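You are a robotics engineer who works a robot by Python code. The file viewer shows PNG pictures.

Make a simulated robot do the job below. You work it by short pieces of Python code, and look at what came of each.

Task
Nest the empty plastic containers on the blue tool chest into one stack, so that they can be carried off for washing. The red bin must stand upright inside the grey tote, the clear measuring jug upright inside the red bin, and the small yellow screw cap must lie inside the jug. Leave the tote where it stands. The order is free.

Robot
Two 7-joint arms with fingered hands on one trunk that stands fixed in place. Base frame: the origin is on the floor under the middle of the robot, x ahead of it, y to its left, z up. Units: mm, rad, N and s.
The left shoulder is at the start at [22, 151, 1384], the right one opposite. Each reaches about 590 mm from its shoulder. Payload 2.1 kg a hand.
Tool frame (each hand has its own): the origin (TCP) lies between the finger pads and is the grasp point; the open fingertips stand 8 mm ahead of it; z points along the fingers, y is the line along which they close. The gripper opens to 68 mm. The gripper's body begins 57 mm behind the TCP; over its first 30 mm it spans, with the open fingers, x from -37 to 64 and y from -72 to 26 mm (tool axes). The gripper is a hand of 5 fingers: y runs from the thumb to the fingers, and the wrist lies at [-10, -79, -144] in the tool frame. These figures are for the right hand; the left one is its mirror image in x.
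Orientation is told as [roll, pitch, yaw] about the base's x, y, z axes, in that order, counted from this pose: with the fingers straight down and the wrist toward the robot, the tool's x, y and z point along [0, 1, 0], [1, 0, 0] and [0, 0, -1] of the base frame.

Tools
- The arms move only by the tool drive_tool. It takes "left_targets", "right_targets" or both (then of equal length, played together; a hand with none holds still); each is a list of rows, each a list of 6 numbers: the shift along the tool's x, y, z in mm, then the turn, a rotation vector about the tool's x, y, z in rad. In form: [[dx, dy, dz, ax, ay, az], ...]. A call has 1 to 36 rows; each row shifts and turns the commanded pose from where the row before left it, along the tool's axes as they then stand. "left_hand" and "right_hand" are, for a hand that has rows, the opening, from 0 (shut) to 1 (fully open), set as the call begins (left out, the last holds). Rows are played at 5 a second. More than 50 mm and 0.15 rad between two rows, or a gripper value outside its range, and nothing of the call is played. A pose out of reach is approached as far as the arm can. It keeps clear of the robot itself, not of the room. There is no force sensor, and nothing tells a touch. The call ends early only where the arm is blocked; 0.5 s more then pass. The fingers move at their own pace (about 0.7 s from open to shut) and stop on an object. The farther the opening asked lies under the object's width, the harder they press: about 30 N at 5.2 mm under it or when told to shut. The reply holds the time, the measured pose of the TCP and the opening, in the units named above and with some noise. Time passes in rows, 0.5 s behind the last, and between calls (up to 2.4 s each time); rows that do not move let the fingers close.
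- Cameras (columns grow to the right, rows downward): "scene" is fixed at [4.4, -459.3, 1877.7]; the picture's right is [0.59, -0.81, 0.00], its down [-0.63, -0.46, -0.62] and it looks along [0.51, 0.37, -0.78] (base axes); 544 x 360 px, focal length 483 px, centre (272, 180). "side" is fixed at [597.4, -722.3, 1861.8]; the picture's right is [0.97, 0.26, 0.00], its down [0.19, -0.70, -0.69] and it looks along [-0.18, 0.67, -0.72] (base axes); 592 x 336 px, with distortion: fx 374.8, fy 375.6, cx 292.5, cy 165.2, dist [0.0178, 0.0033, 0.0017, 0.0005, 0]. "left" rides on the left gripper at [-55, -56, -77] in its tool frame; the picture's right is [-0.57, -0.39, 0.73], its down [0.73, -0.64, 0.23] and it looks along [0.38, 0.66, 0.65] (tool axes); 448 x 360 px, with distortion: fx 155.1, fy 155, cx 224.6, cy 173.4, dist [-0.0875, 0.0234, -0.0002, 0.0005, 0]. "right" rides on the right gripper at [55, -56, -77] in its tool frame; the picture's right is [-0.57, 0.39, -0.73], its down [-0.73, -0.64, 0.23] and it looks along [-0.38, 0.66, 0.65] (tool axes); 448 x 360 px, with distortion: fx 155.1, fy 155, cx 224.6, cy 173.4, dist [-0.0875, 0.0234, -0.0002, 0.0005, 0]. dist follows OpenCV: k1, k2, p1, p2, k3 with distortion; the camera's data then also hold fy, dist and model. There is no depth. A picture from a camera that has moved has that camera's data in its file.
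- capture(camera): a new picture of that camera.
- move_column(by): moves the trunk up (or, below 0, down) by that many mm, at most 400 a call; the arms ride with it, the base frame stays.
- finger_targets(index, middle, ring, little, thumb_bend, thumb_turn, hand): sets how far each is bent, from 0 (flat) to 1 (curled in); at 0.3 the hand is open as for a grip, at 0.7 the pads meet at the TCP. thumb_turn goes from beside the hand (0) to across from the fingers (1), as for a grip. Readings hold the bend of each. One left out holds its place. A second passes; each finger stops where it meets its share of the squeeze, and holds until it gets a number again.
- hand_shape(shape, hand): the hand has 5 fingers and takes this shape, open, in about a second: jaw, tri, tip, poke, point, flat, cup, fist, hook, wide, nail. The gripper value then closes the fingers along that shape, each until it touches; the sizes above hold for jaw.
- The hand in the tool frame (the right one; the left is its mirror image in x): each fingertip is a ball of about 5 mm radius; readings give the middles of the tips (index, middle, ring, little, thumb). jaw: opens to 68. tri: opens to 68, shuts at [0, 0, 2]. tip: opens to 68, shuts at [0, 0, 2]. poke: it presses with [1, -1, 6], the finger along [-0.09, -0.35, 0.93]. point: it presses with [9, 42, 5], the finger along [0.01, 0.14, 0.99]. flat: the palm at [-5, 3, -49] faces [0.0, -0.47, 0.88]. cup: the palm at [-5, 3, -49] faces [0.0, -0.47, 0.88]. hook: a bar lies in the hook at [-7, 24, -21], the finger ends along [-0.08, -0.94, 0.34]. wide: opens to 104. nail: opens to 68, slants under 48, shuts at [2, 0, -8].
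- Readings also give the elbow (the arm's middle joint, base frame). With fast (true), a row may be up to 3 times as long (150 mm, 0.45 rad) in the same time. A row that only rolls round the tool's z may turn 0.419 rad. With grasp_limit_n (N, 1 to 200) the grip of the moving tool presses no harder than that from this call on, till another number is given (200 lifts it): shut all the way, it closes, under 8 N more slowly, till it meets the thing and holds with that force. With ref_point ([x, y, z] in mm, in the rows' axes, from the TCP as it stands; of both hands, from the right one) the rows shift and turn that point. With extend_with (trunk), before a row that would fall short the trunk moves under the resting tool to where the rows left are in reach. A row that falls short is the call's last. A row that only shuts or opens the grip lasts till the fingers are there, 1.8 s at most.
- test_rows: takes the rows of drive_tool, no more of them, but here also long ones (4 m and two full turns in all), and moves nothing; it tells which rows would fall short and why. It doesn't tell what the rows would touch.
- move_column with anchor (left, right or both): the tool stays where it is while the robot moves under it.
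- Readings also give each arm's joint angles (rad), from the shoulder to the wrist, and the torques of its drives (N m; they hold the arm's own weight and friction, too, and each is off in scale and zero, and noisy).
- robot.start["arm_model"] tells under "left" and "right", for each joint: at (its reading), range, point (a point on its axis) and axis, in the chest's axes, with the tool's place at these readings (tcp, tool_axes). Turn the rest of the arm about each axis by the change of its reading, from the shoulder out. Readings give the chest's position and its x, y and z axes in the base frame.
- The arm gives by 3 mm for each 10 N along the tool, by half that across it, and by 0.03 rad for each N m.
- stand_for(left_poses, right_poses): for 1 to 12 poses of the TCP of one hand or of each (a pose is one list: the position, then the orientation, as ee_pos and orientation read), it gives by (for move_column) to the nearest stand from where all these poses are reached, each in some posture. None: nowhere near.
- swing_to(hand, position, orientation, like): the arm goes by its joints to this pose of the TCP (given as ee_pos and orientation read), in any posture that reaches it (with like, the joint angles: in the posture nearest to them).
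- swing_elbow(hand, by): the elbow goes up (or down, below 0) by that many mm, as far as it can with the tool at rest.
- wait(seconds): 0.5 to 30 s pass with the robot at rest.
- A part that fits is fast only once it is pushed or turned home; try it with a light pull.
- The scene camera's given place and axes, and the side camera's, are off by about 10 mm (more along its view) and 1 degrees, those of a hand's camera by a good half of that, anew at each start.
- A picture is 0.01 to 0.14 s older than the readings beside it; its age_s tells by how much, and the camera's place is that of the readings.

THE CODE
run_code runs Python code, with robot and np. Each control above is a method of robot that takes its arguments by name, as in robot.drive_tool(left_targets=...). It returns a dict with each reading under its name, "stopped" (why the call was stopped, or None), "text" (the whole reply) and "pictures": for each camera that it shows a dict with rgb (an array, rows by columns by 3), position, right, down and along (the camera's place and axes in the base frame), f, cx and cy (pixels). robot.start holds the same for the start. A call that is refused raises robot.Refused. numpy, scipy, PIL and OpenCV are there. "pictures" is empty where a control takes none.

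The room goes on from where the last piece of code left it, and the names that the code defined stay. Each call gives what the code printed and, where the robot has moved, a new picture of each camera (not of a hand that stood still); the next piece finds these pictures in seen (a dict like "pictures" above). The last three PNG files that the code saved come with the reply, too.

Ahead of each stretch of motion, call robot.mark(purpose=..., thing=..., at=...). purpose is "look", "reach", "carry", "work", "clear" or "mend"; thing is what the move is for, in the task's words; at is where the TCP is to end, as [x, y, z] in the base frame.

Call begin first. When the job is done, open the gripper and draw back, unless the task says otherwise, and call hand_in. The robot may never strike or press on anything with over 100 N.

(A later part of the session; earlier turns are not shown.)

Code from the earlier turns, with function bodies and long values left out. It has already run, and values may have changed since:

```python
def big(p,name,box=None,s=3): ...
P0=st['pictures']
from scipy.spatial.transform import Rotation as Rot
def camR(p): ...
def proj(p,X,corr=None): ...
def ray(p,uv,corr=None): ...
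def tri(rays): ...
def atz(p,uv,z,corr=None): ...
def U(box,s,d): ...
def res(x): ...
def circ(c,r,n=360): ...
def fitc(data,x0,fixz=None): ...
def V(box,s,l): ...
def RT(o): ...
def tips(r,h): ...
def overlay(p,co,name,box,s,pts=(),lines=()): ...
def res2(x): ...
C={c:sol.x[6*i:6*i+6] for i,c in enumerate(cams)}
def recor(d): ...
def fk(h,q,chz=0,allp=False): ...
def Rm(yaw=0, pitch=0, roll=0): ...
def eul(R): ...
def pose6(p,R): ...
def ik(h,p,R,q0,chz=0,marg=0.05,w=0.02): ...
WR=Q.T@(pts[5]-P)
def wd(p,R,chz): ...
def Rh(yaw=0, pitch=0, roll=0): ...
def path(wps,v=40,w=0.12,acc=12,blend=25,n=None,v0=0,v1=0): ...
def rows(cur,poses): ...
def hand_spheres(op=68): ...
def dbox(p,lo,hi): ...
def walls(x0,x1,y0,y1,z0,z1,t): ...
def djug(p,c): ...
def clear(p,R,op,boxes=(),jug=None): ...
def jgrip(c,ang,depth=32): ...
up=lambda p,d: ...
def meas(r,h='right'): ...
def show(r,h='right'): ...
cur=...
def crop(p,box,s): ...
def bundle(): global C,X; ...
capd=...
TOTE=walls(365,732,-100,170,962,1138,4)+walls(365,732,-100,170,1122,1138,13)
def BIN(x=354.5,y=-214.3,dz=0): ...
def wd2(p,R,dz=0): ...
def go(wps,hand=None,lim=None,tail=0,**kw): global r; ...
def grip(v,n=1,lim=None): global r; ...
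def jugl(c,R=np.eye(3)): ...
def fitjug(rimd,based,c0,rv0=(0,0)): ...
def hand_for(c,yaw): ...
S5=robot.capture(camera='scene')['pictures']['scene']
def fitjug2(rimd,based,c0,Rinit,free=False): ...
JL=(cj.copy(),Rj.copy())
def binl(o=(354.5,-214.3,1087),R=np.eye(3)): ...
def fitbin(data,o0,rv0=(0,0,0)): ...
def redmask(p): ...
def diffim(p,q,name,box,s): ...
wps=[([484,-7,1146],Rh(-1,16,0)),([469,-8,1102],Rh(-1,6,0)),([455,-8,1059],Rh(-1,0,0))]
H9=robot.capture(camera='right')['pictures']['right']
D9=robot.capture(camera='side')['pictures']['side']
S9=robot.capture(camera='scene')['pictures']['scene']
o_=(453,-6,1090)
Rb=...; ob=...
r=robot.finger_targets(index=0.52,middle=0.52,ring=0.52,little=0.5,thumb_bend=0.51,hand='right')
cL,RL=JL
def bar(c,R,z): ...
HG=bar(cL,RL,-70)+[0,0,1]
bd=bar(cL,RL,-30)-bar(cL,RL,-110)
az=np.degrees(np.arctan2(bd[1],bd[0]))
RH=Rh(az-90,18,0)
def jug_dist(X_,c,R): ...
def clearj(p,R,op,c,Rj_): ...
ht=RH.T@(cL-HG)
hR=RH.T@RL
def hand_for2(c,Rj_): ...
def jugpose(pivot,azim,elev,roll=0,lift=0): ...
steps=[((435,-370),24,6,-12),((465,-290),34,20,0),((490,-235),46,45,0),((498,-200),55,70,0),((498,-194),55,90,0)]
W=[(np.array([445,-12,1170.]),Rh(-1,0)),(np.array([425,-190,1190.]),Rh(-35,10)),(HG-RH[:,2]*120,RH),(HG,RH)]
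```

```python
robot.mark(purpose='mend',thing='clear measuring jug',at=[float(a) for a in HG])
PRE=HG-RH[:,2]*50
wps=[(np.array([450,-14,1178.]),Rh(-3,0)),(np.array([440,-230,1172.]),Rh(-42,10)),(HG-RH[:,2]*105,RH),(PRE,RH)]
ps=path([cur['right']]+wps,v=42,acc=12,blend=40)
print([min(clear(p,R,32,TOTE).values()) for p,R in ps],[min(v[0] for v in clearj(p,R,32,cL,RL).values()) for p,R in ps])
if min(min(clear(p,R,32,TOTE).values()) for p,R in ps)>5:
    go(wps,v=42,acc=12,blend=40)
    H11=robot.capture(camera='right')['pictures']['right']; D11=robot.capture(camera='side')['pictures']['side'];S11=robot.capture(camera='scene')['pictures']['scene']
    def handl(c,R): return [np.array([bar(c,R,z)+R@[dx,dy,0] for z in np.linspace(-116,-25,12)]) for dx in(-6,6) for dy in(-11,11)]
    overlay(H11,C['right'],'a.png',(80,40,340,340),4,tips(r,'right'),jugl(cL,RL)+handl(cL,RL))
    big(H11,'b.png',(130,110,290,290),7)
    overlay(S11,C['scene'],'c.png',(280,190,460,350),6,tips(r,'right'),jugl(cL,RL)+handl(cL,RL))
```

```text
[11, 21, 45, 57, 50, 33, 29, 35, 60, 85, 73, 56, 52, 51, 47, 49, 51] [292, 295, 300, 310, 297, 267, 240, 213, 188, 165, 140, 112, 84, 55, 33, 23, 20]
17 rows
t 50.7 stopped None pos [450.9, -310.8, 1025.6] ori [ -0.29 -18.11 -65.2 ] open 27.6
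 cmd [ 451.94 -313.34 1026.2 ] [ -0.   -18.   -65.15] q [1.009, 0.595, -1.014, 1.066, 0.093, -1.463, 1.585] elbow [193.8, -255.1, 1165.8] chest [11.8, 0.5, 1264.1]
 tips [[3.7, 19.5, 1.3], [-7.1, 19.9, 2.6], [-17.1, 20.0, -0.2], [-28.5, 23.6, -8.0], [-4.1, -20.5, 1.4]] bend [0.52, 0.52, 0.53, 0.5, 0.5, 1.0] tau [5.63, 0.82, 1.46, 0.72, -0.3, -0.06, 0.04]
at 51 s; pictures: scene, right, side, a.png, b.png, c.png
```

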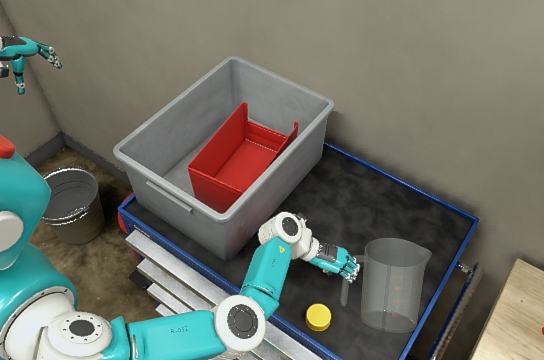

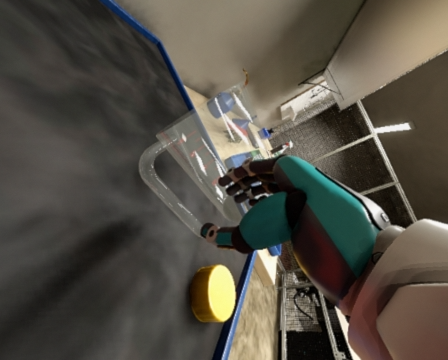

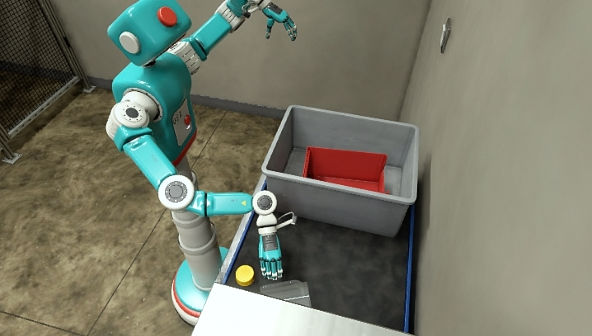

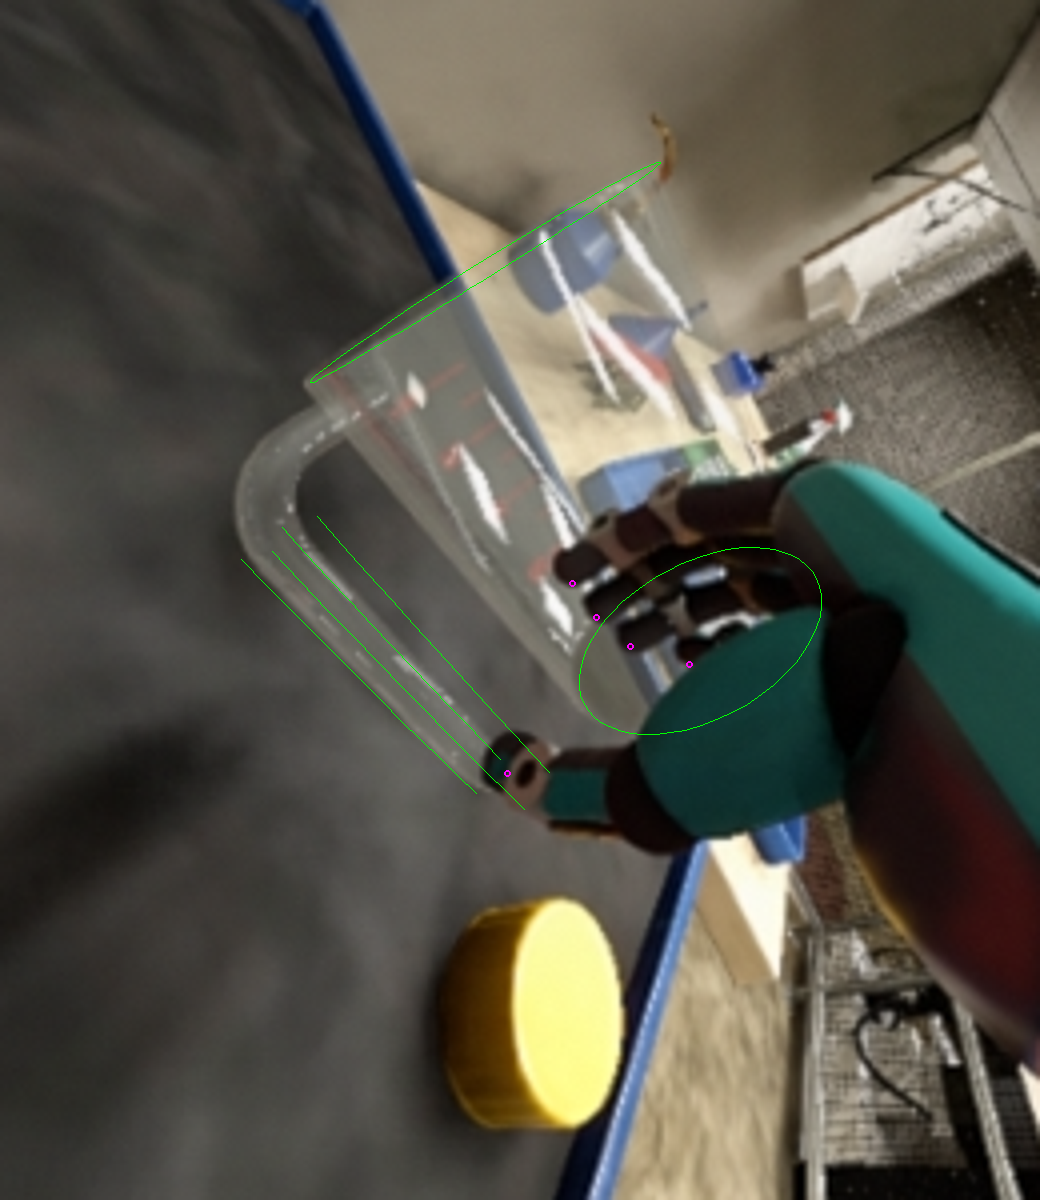

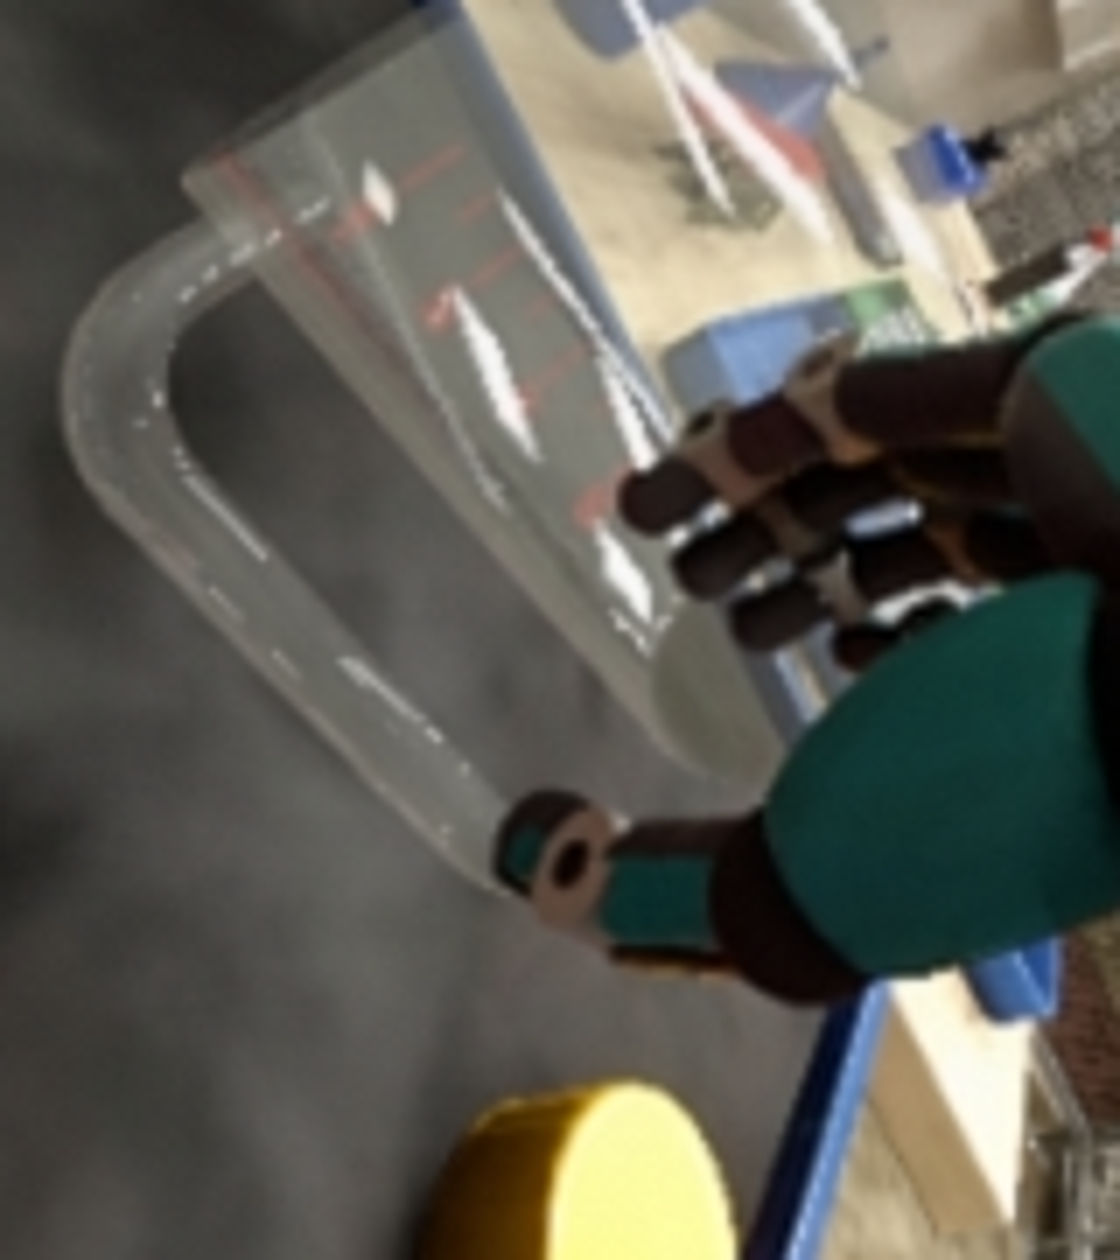

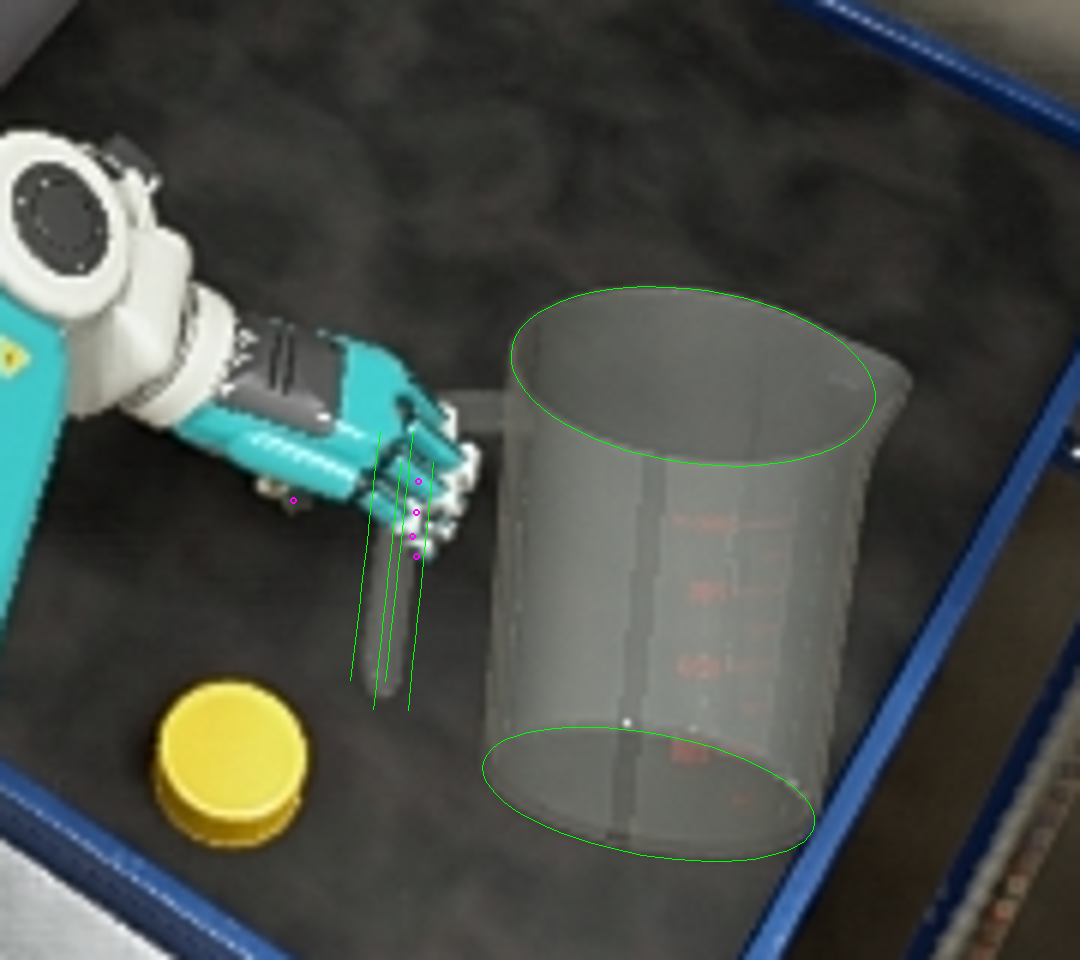

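```python
def plane(p,co,u1,u2):
    o,v1=ray(p,u1,co);_,v2=ray(p,u2,co);n=np.cross(v1,v2);n/=np.linalg.norm(n);return o,n
def onplane(p,co,u,pl):
    o,v=ray(p,u,co);return o+v*((pl[0]-o)@pl[1])/(v@pl[1])
plS=plane(S5,C['scene'],V((290,210),8,(429,745)),V((290,210),8,(458,460)))
pts=[onplane(H11,C['right'],V((130,110),7,u),plS) for u in [(165,510),(240,600),(330,698),(420,790),(478,845)]]
for q in pts: print(q,RL.T@(q-cL))
for nm,u in [('out',(205,622)),('in',(277,570))]:
    q=onplane(H11,C['right'],V((130,110),7,u),plS); print(nm,q)
capd2=[(p,C['scene'] if p is P0['scene'] else C['side'] if p is P0['side'] else C['right'],pts_) for p,co,pts_ in capd]+[(H11,C['right'],V((80,40),4,[(560,898),(513,1010),(565,1127),(624,1020)]))]
print(fitc(capd2,[366,-319,980,22]))
print('cap bottom',fitc([(H11,C['right'],V((80,40),4,[(443,1010),(455,940),(455,1085)])),(S11,C['scene'],V((280,190),6,[(225,847),(180,830),(275,830)]))],[370,-319,963,23]))
```

```text
[ 491.82 -311.55  976.04] [ 96.84  -2.46 -33.27]
[ 477.35 -318.55  973.69] [ 96.55  -4.18 -49.42]
[ 459.32 -327.17  971.96] [ 95.75  -5.22 -69.43]
[ 440.   -336.34  970.82] [ 94.63  -5.66 -90.82]
[ 427.03 -342.45  970.67] [  93.65   -5.38 -105.12]
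out [ 476.95 -319.51  964.76]
in [ 478.5  -317.17  983.46]
(array([ 370.02, -319.9 ,  983.06,   23.05]), array([0.66, 0.37, 0.07, 0.15, 0.13, 0.8 , 0.04, 0.59, 0.88, 0.13, 0.23, 0.43, 1.2 , 0.13, 0.44, 0.43, 0.11, 0.29, 2.56, 0.62, 0.67, 0.03, 0.4 ,
       0.64, 0.44, 0.  ]))
cap bottom (array([ 370.09, -320.11,  961.92,   23.11]), array([ 0.57,  0.75,  0.31,  0.06,  0.71,  0.66, -0.  ]))
at 51 s; pictures: none, as the robot has not moved
```

```python
RL=RL@Rot.from_euler('z',np.arctan2(-5,95.7)).as_matrix()
def bar(c,R,z): return c+R@np.array([95.8+(z+69)*0.045,0,z])
RH=Rh(-64.6,16,0)
HG=np.array([459.3,-327.2,972])-RH[:,2]*3.5+RH[:,0]*0+[0,-0.5,0.8]; print(HG,wd2(HG,RH))
robot.mark(purpose='mend',thing='clear measuring jug',at=[float(a) for a in HG])
go([(HG,RH)],v=16,acc=6)
H12=robot.capture(camera='right')['pictures']['right'];S12=robot.capture(camera='scene')['pictures']['scene']
print(tips(r,'right'))
overlay(H12,C['right'],'a.png',(120,100,320,320),6,tips(r,'right'),[np.array([bar(cL,RL,z) for z in np.linspace(-116,-25,12)])])
overlay(S12,C['scene'],'c.png',(280,190,460,350),6,tips(r,'right'),jugl(cL,RL))
```

```text
[ 458.89 -326.83  976.16] 418.87534395963445
6 rows
t 52.7 stopped None pos [459.3, -326.7, 976.6] ori [  0.11 -16.56 -64.86] open 27.6
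 cmd [ 458.89 -326.83  976.16] [ -0.  -16.  -64.6] q [1.0, 0.464, -1.019, 0.675, 0.061, -1.166, 1.613] elbow [203.6, -227.2, 1161.7] chest [11.9, 0.6, 1264.1]
 tips [[3.7, 19.5, 1.3], [-7.1, 19.9, 2.6], [-17.1, 20.0, -0.2], [-28.5, 23.6, -8.0], [-4.1, -20.5, 1.4]] bend [0.52, 0.52, 0.53, 0.5, 0.5, 1.0] tau [6.2, 1.39, 0.97, 0.86, -0.26, -0.02, 0.0]
[[ 470.75 -342.38  980.92]
 [ 461.3  -347.66  979.77]
 [ 451.94 -351.28  982.46]
 [ 442.13 -357.24  990.94]
 [ 447.41 -311.02  969.41]]
at 53 s; pictures: scene, right, side, a.png, c.png
```

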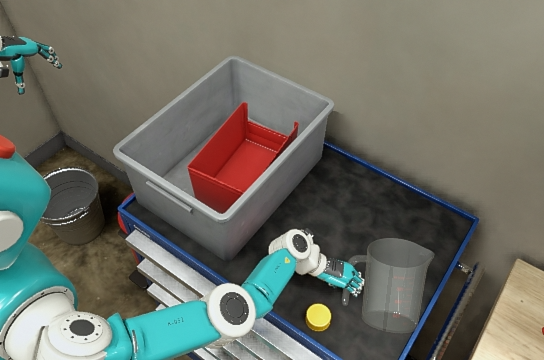

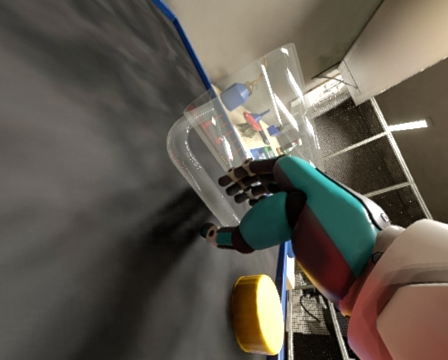

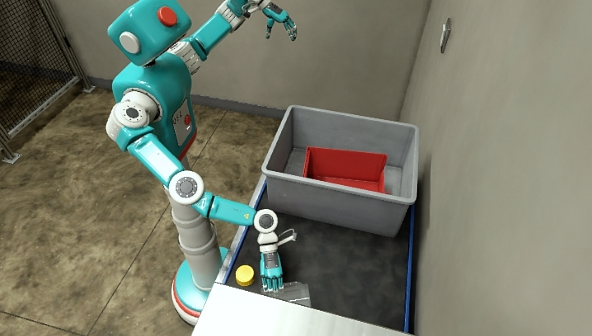

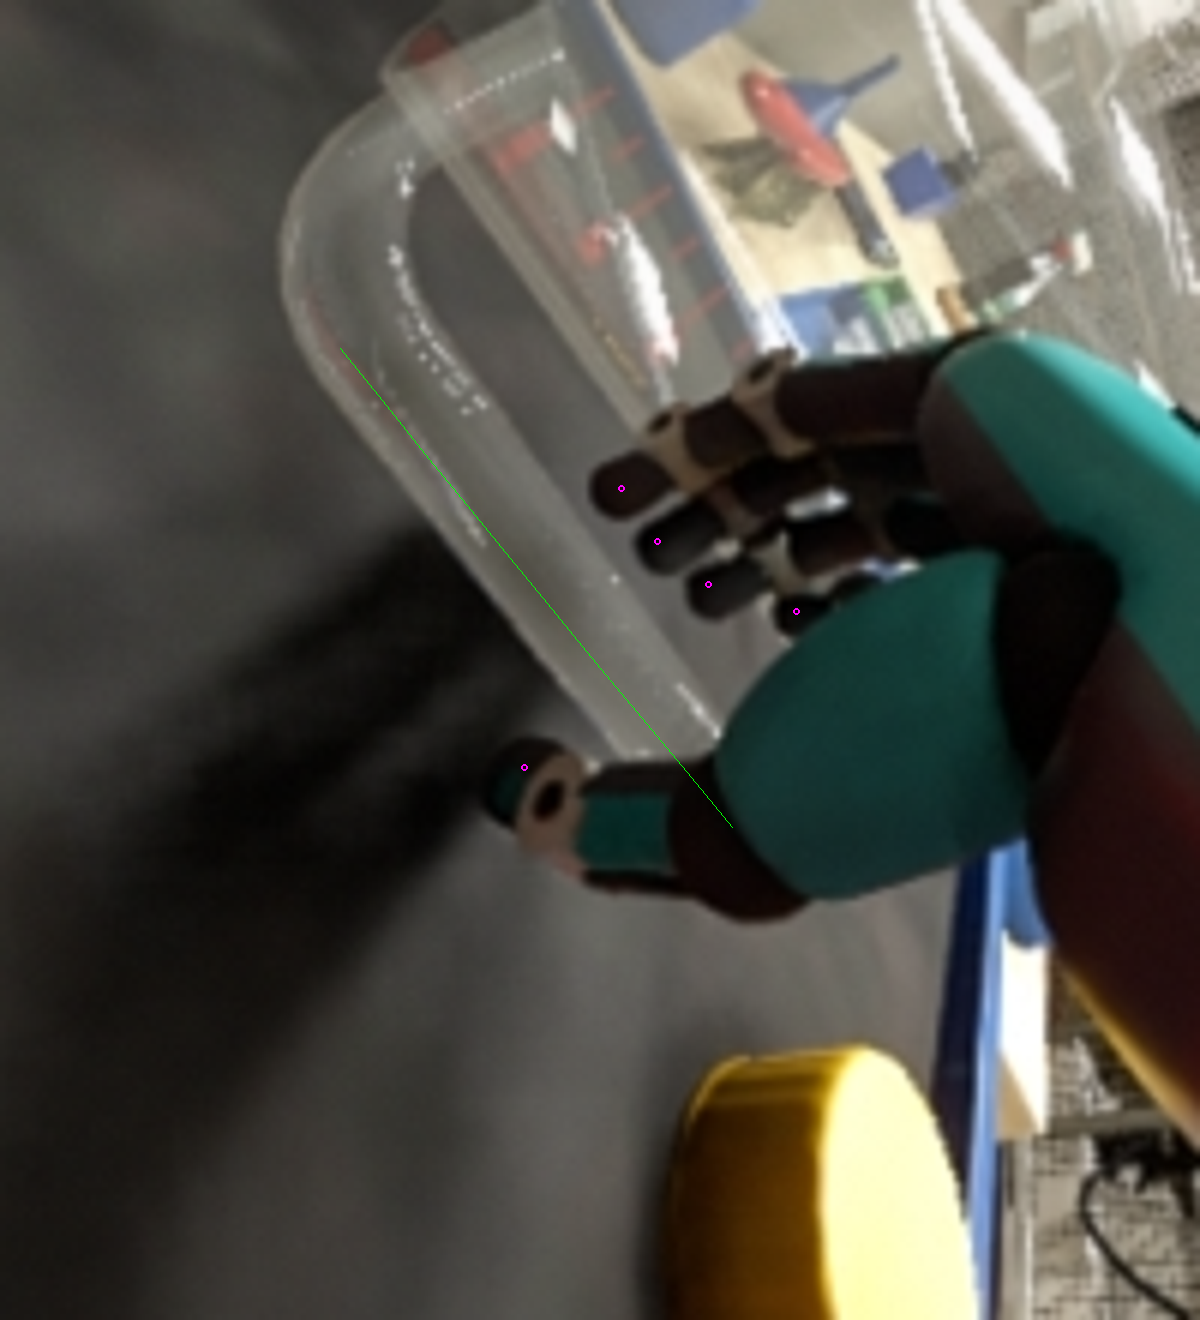

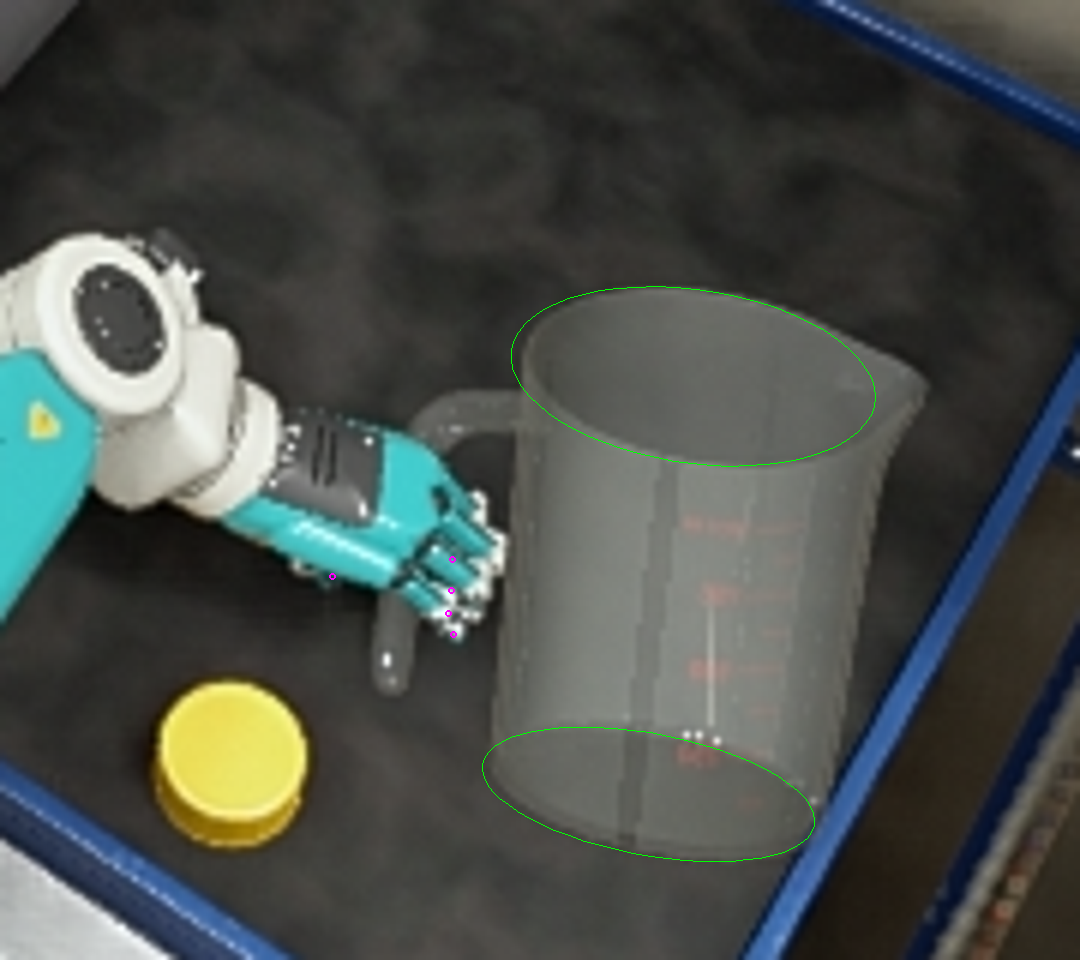

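```python
r=robot.finger_targets(index=0.78,middle=0.74,ring=0.68,little=0.62,thumb_bend=0.82,hand='right'); show(r)
r=robot.wait(seconds=0.8); show(r)
H13=robot.capture(camera='right')['pictures']['right'];S13=robot.capture(camera='scene')['pictures']['scene']
overlay(H13,C['right'],'a.png',(120,20,340,320),5,tips(r,'right'),[np.array([bar(cL,RL,z) for z in np.linspace(-116,-25,12)])]+jugl(cL,RL))
overlay(S13,C['scene'],'c.png',(280,190,460,350),6,tips(r,'right'),jugl(cL,RL))
```

```text
t 53.7 stopped None pos [458.8, -326.7, 978.5] ori [  0.11 -16.56 -64.86] open 0.0
 cmd [ 458.89 -326.83  976.16] [ -0.  -16.  -64.6] q [0.997, 0.475, -1.018, 0.698, 0.063, -1.178, 1.613] elbow [201.1, -232.4, 1157.8] chest [11.4, 0.4, 1264.1]
 tips [[5.8, 5.2, 0.1], [-6.4, 5.9, 1.8], [-18.1, 6.7, -0.3], [-28.6, 12.6, -7.4], [-1.3, -8.0, 1.6]] bend [0.71, 0.7, 0.68, 0.62, 0.68, 1.0] tau [5.92, 0.43, 0.83, 0.56, -0.04, 0.07, 0.0]
t 54.5 stopped None pos [458.9, -326.5, 978.5] ori [  0.11 -16.56 -64.86] open 0.0
 cmd [ 458.89 -326.83  976.16] [ -0.  -16.  -64.6] q [0.997, 0.475, -1.018, 0.696, 0.063, -1.178, 1.611] elbow [204.4, -233.3, 1158.6] chest [11.3, 0.6, 1264.1]
 tips [[4.0, 5.7, -0.2], [-6.4, 5.9, 1.8], [-18.1, 6.7, -0.3], [-28.6, 12.6, -7.4], [-1.5, -5.9, 1.4]] bend [0.71, 0.7, 0.68, 0.62, 0.68, 1.0] tau [5.48, 0.69, 0.94, 0.89, 0.0, 0.09, 0.04]
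at 55 s; pictures: scene, right, side, a.png, c.png
```

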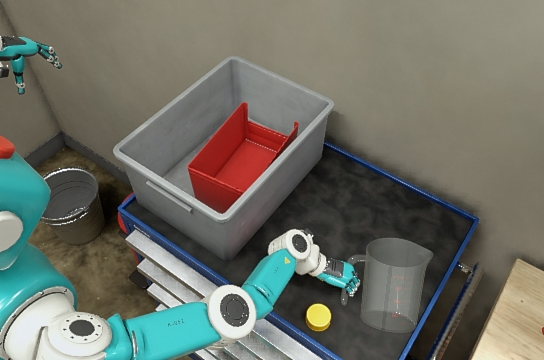

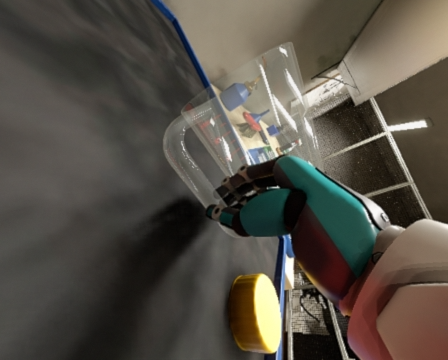

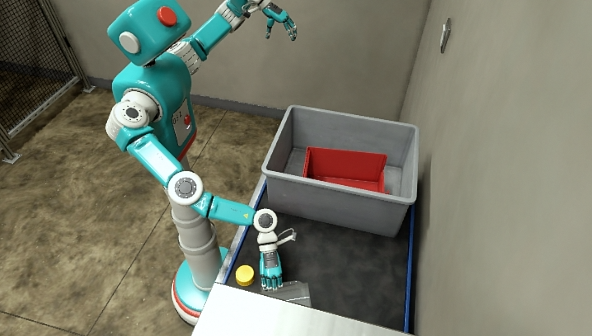

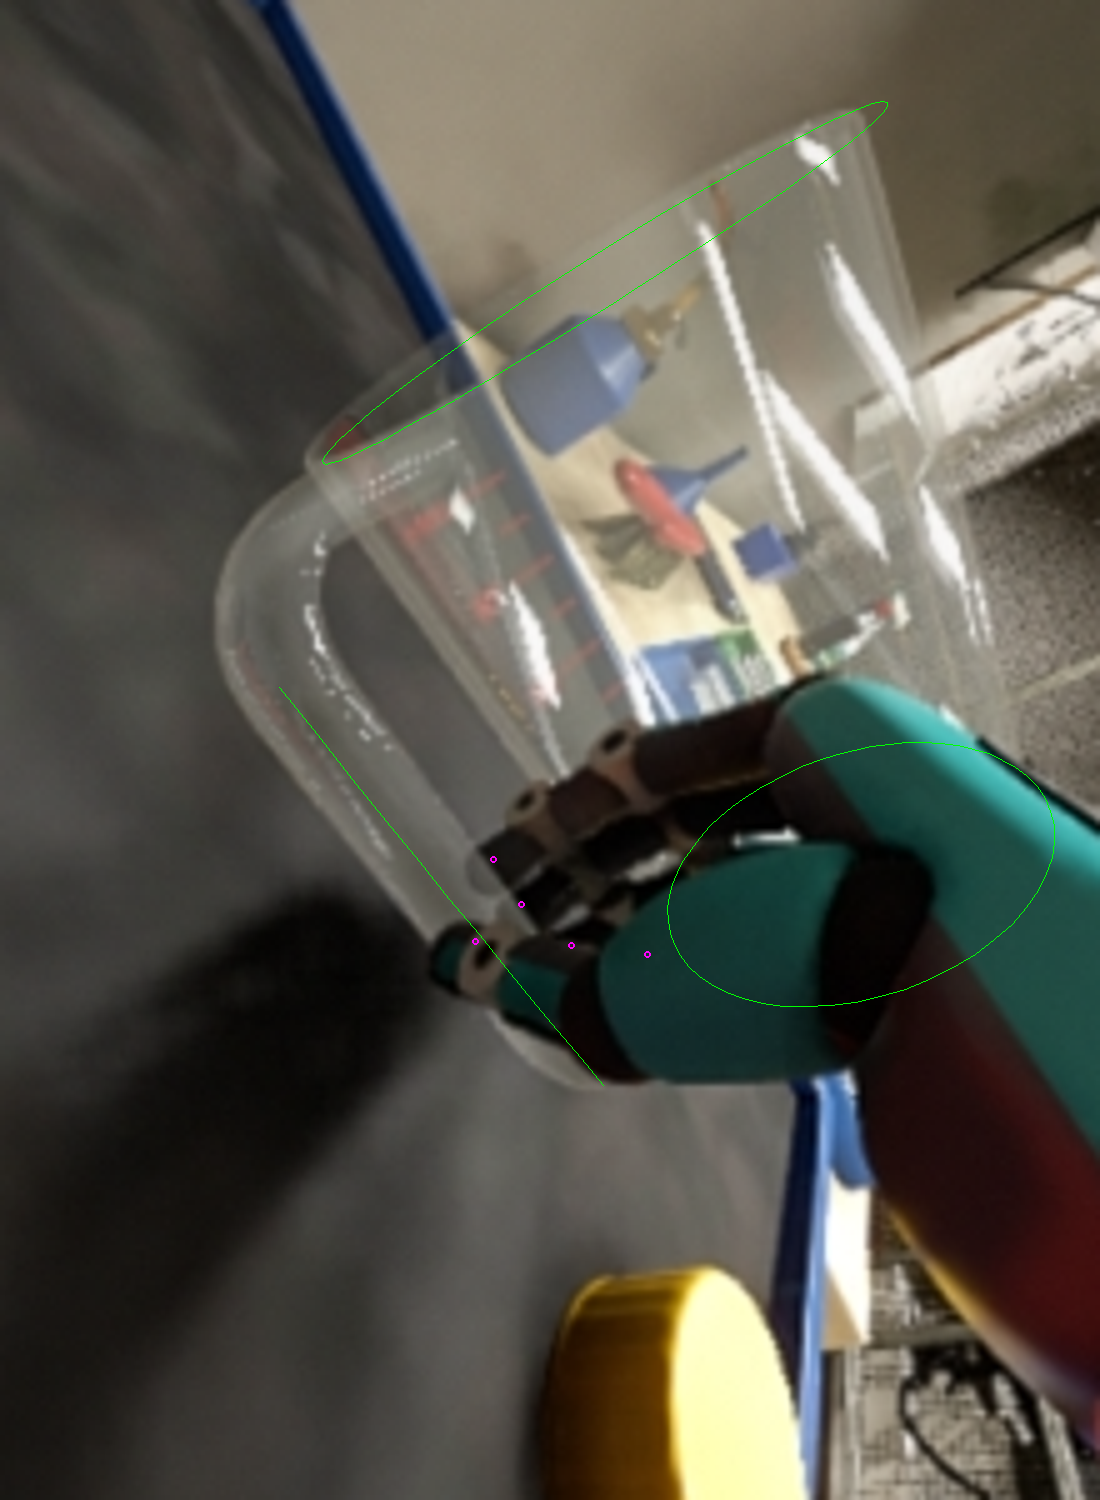

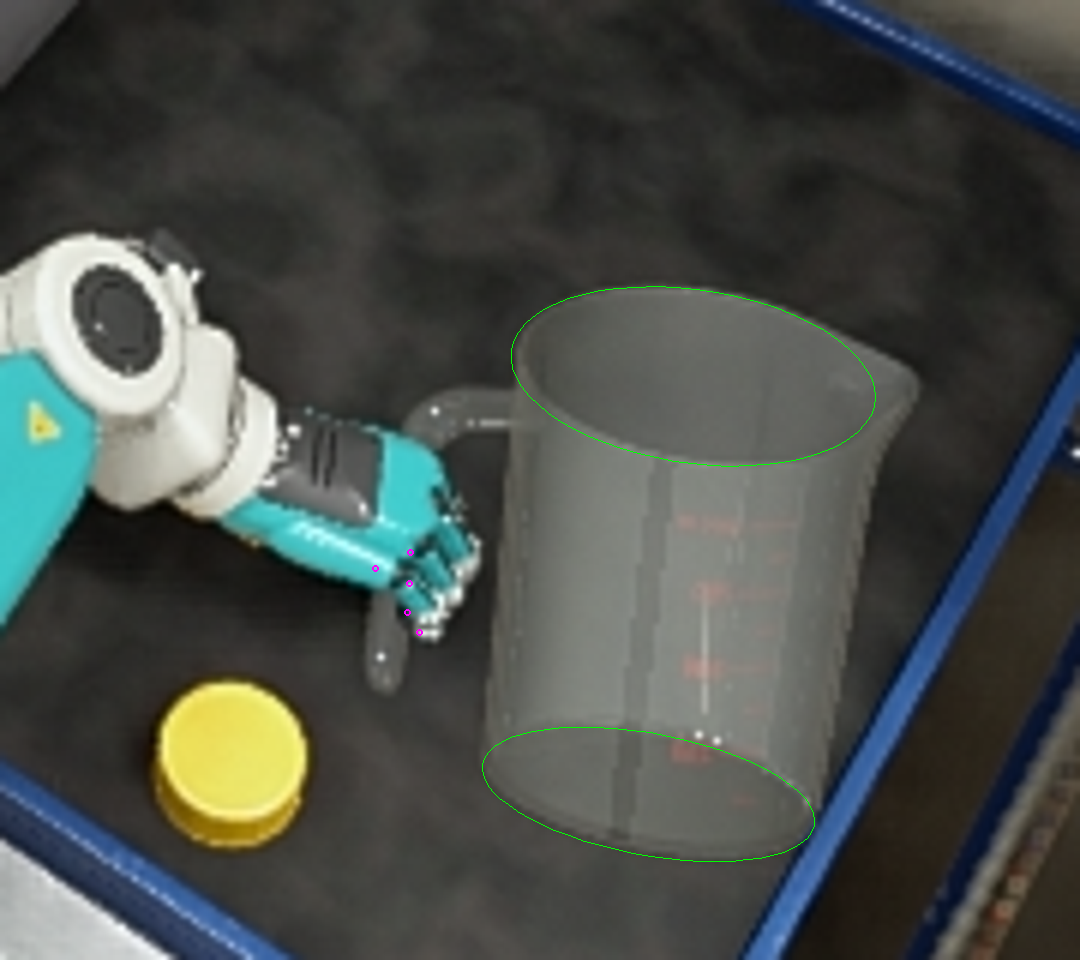

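```python
robot.mark(purpose='mend',thing='clear measuring jug',at=[395,-200,1040])
go([([457,-305,1005],Rh(-64.6,16,0)),([452,-268,1026],Rh(-62,16,0))],v=15,acc=5)
H14=robot.capture(camera='right')['pictures']['right'];S14=robot.capture(camera='scene')['pictures']['scene'];D14=robot.capture(camera='side')['pictures']['side']
big(H14,'a.png',(110,10,350,310),4);big(S14,'b.png',(270,170,450,340),6);big(D14,'c.png',(220,190,360,320),7)
```

```text
9 rows
t 57.3 stopped None pos [451.9, -266.8, 1027.3] ori [ -0.06 -16.21 -61.76] open 0.0
 cmd [ 452. -268. 1026.] [  0. -16. -62.] q [1.002, 0.557, -1.042, 1.192, 0.112, -1.562, 1.606] elbow [196.7, -247.3, 1161.5] chest [12.1, 0.5, 1263.6]
 tips [[4.1, 10.3, 2.1], [-6.4, 5.9, 1.8], [-18.2, 5.7, -1.2], [-28.6, 12.6, -7.4], [2.8, -4.9, 1.1]] bend [0.66, 0.69, 0.68, 0.62, 0.68, 1.0] tau [6.82, 0.72, 1.81, 0.88, -0.52, 0.02, -0.02]
at 57 s; pictures: scene, right, side, a.png, b.png, c.png
```

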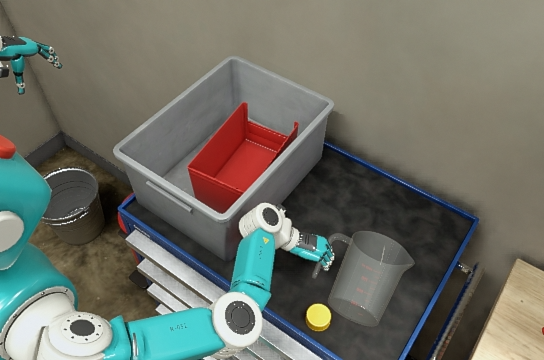

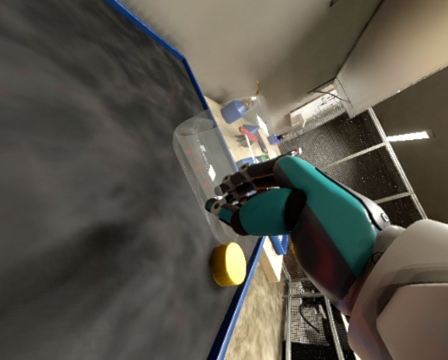

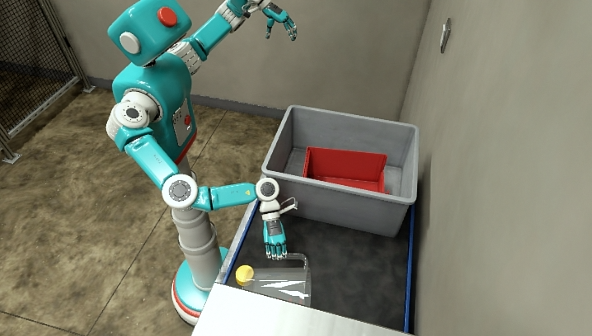

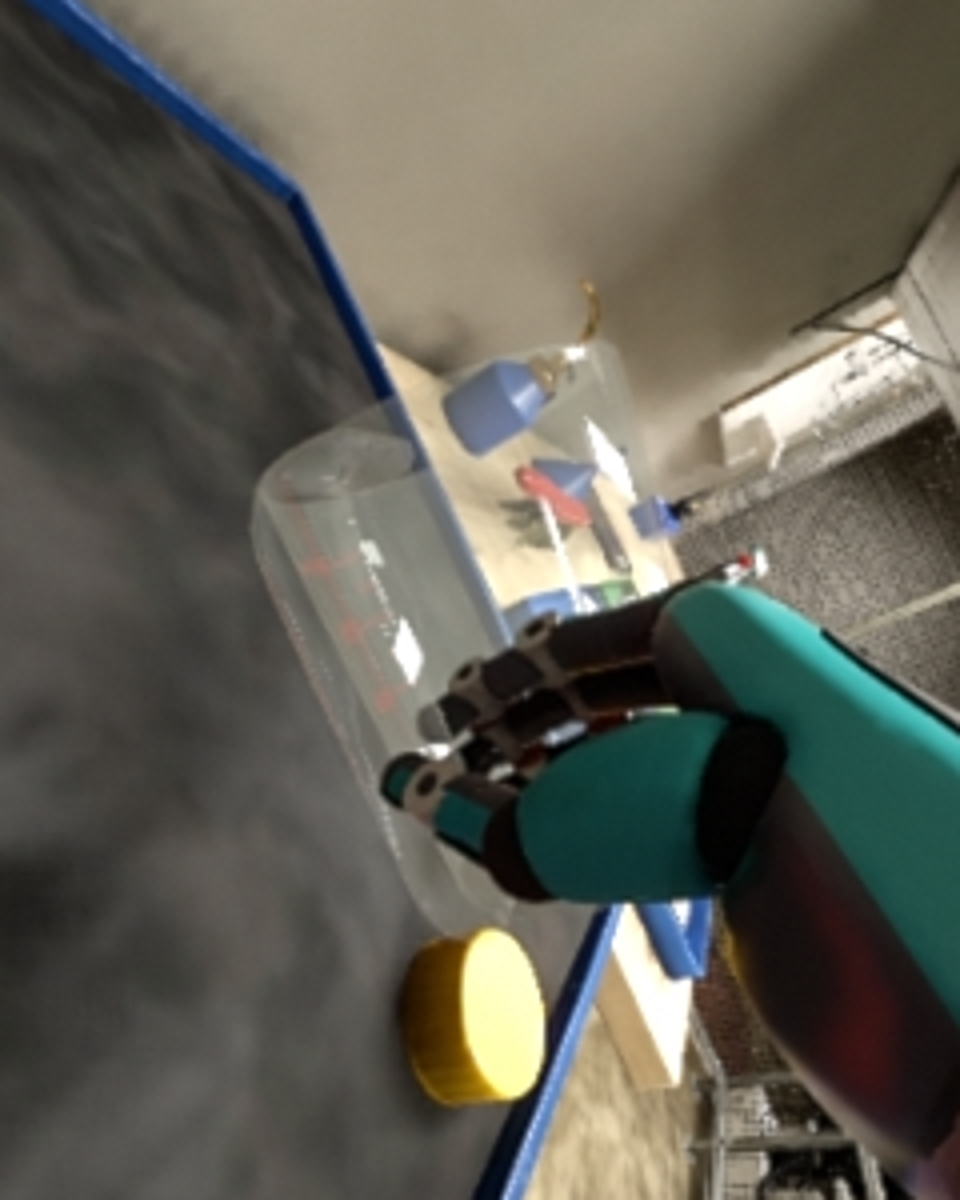

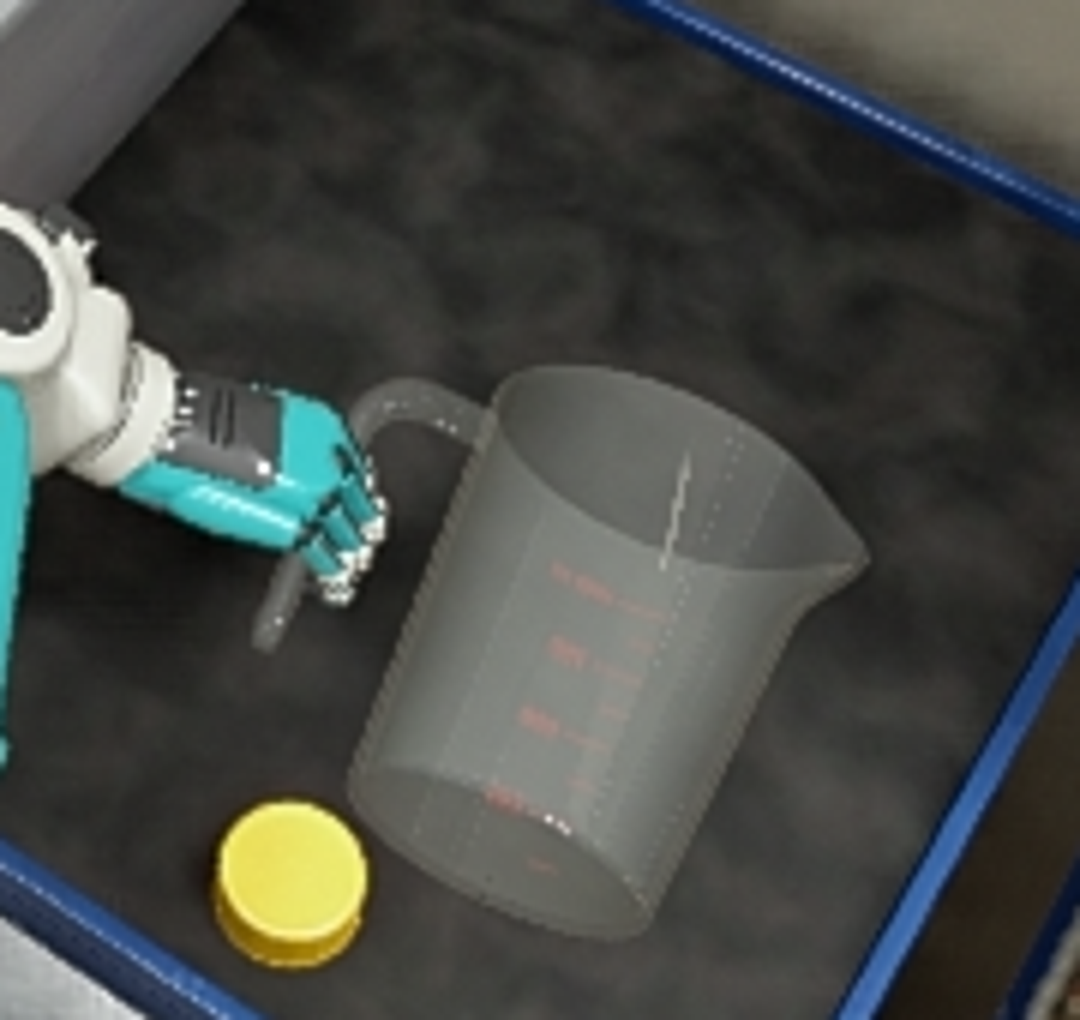

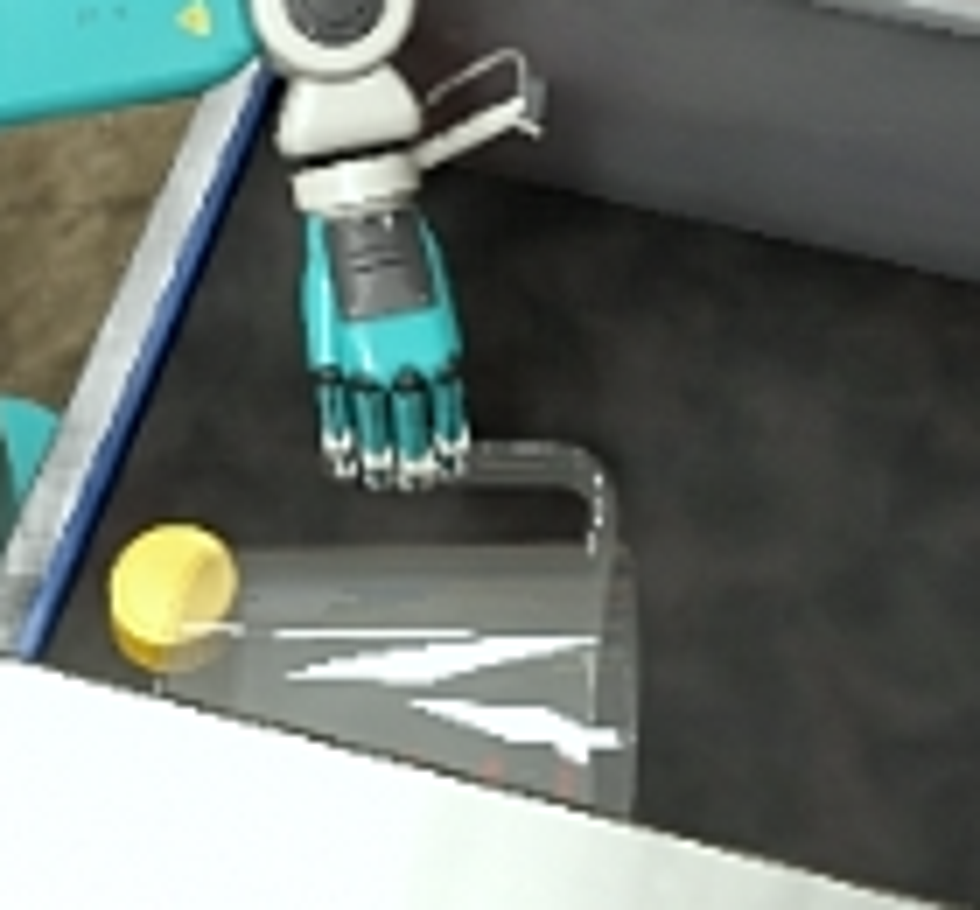

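```python
def jugfull(rimd,based,spout,c0,Rinit):
    c,R=fitjug2(rimd,based,np.array(c0,float),Rinit)
    p,co,u=spout; q=R.T@(onplane(p,co,u,(c,R[:,2]))-c)
    R=R@Rot.from_euler('z',np.arctan2(-q[1],-q[0])).as_matrix()
    low=lambda z,rad:(circ([0,0,z],rad)@R.T+c)
    b=low(-144,49.5); t=low(0,59.2)
    print('spout r',np.hypot(q[0],q[1]),'handle dir',R[:,0],'lowest base',b[b[:,2].argmin()],'lowest rim',t[t[:,2].argmin()])
    pm,Rz=meas(r); print('TCP in jug',R.T@(pm-c)); print('jug axes in tool\n',Rz.T@R)
    return c,R
Ri=Rot.from_euler('z',-15,degrees=True).as_matrix()@RL
cj,Rj=jugfull([(S14,C['scene'],V((270,170),6,[(497,395),(570,366),(660,378),(730,410),(540,490),(620,545),(700,567)])),(D14,C['side'],V((220,190),7,[(620,545),(636,620),(636,720),(592,690)])),(H14,C['right'],V((110,10),4,[(590,340),(450,378),(350,418)]))],
[(S14,C['scene'],V((270,170),6,[(348,790),(400,855),(500,912),(600,940),(653,912),(420,767),(550,818),(620,870)]))],(S14,C['scene'],V((270,170),6,(870,560))),[540,-350,1022],Ri)
overlay(S14,C['scene'],'b.png',(270,170,450,340),5,tips(r,'right'),jugl(cj,Rj)+handl(cj,Rj))
overlay(H14,C['right'],'a.png',(150,110,290,270),7,tips(r,'right'),jugl(cj,Rj)+[np.array([bar(cj,Rj,z) for z in np.linspace(-116,-25,12)])])
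```

```text
rim centre [ 539.96 -351.25 1029.23] axis [0.98 0.15 0.1 ] base [ 398.35 -372.6  1014.16] rms 0.4664620661278809
spout r 71.68120368511637 handle dir [-0.15  0.99 -0.02] lowest base [ 403.49 -371.98  964.93] lowest rim [ 546.11 -350.52  970.35]
TCP in jug [ 96.52   7.46 -74.28]
jug axes in tool
 [[ 0.34 -0.09  0.94]
 [-0.91  0.23  0.35]
 [-0.25 -0.97 -0.01]]
at 57 s; pictures: b.png, a.png
```

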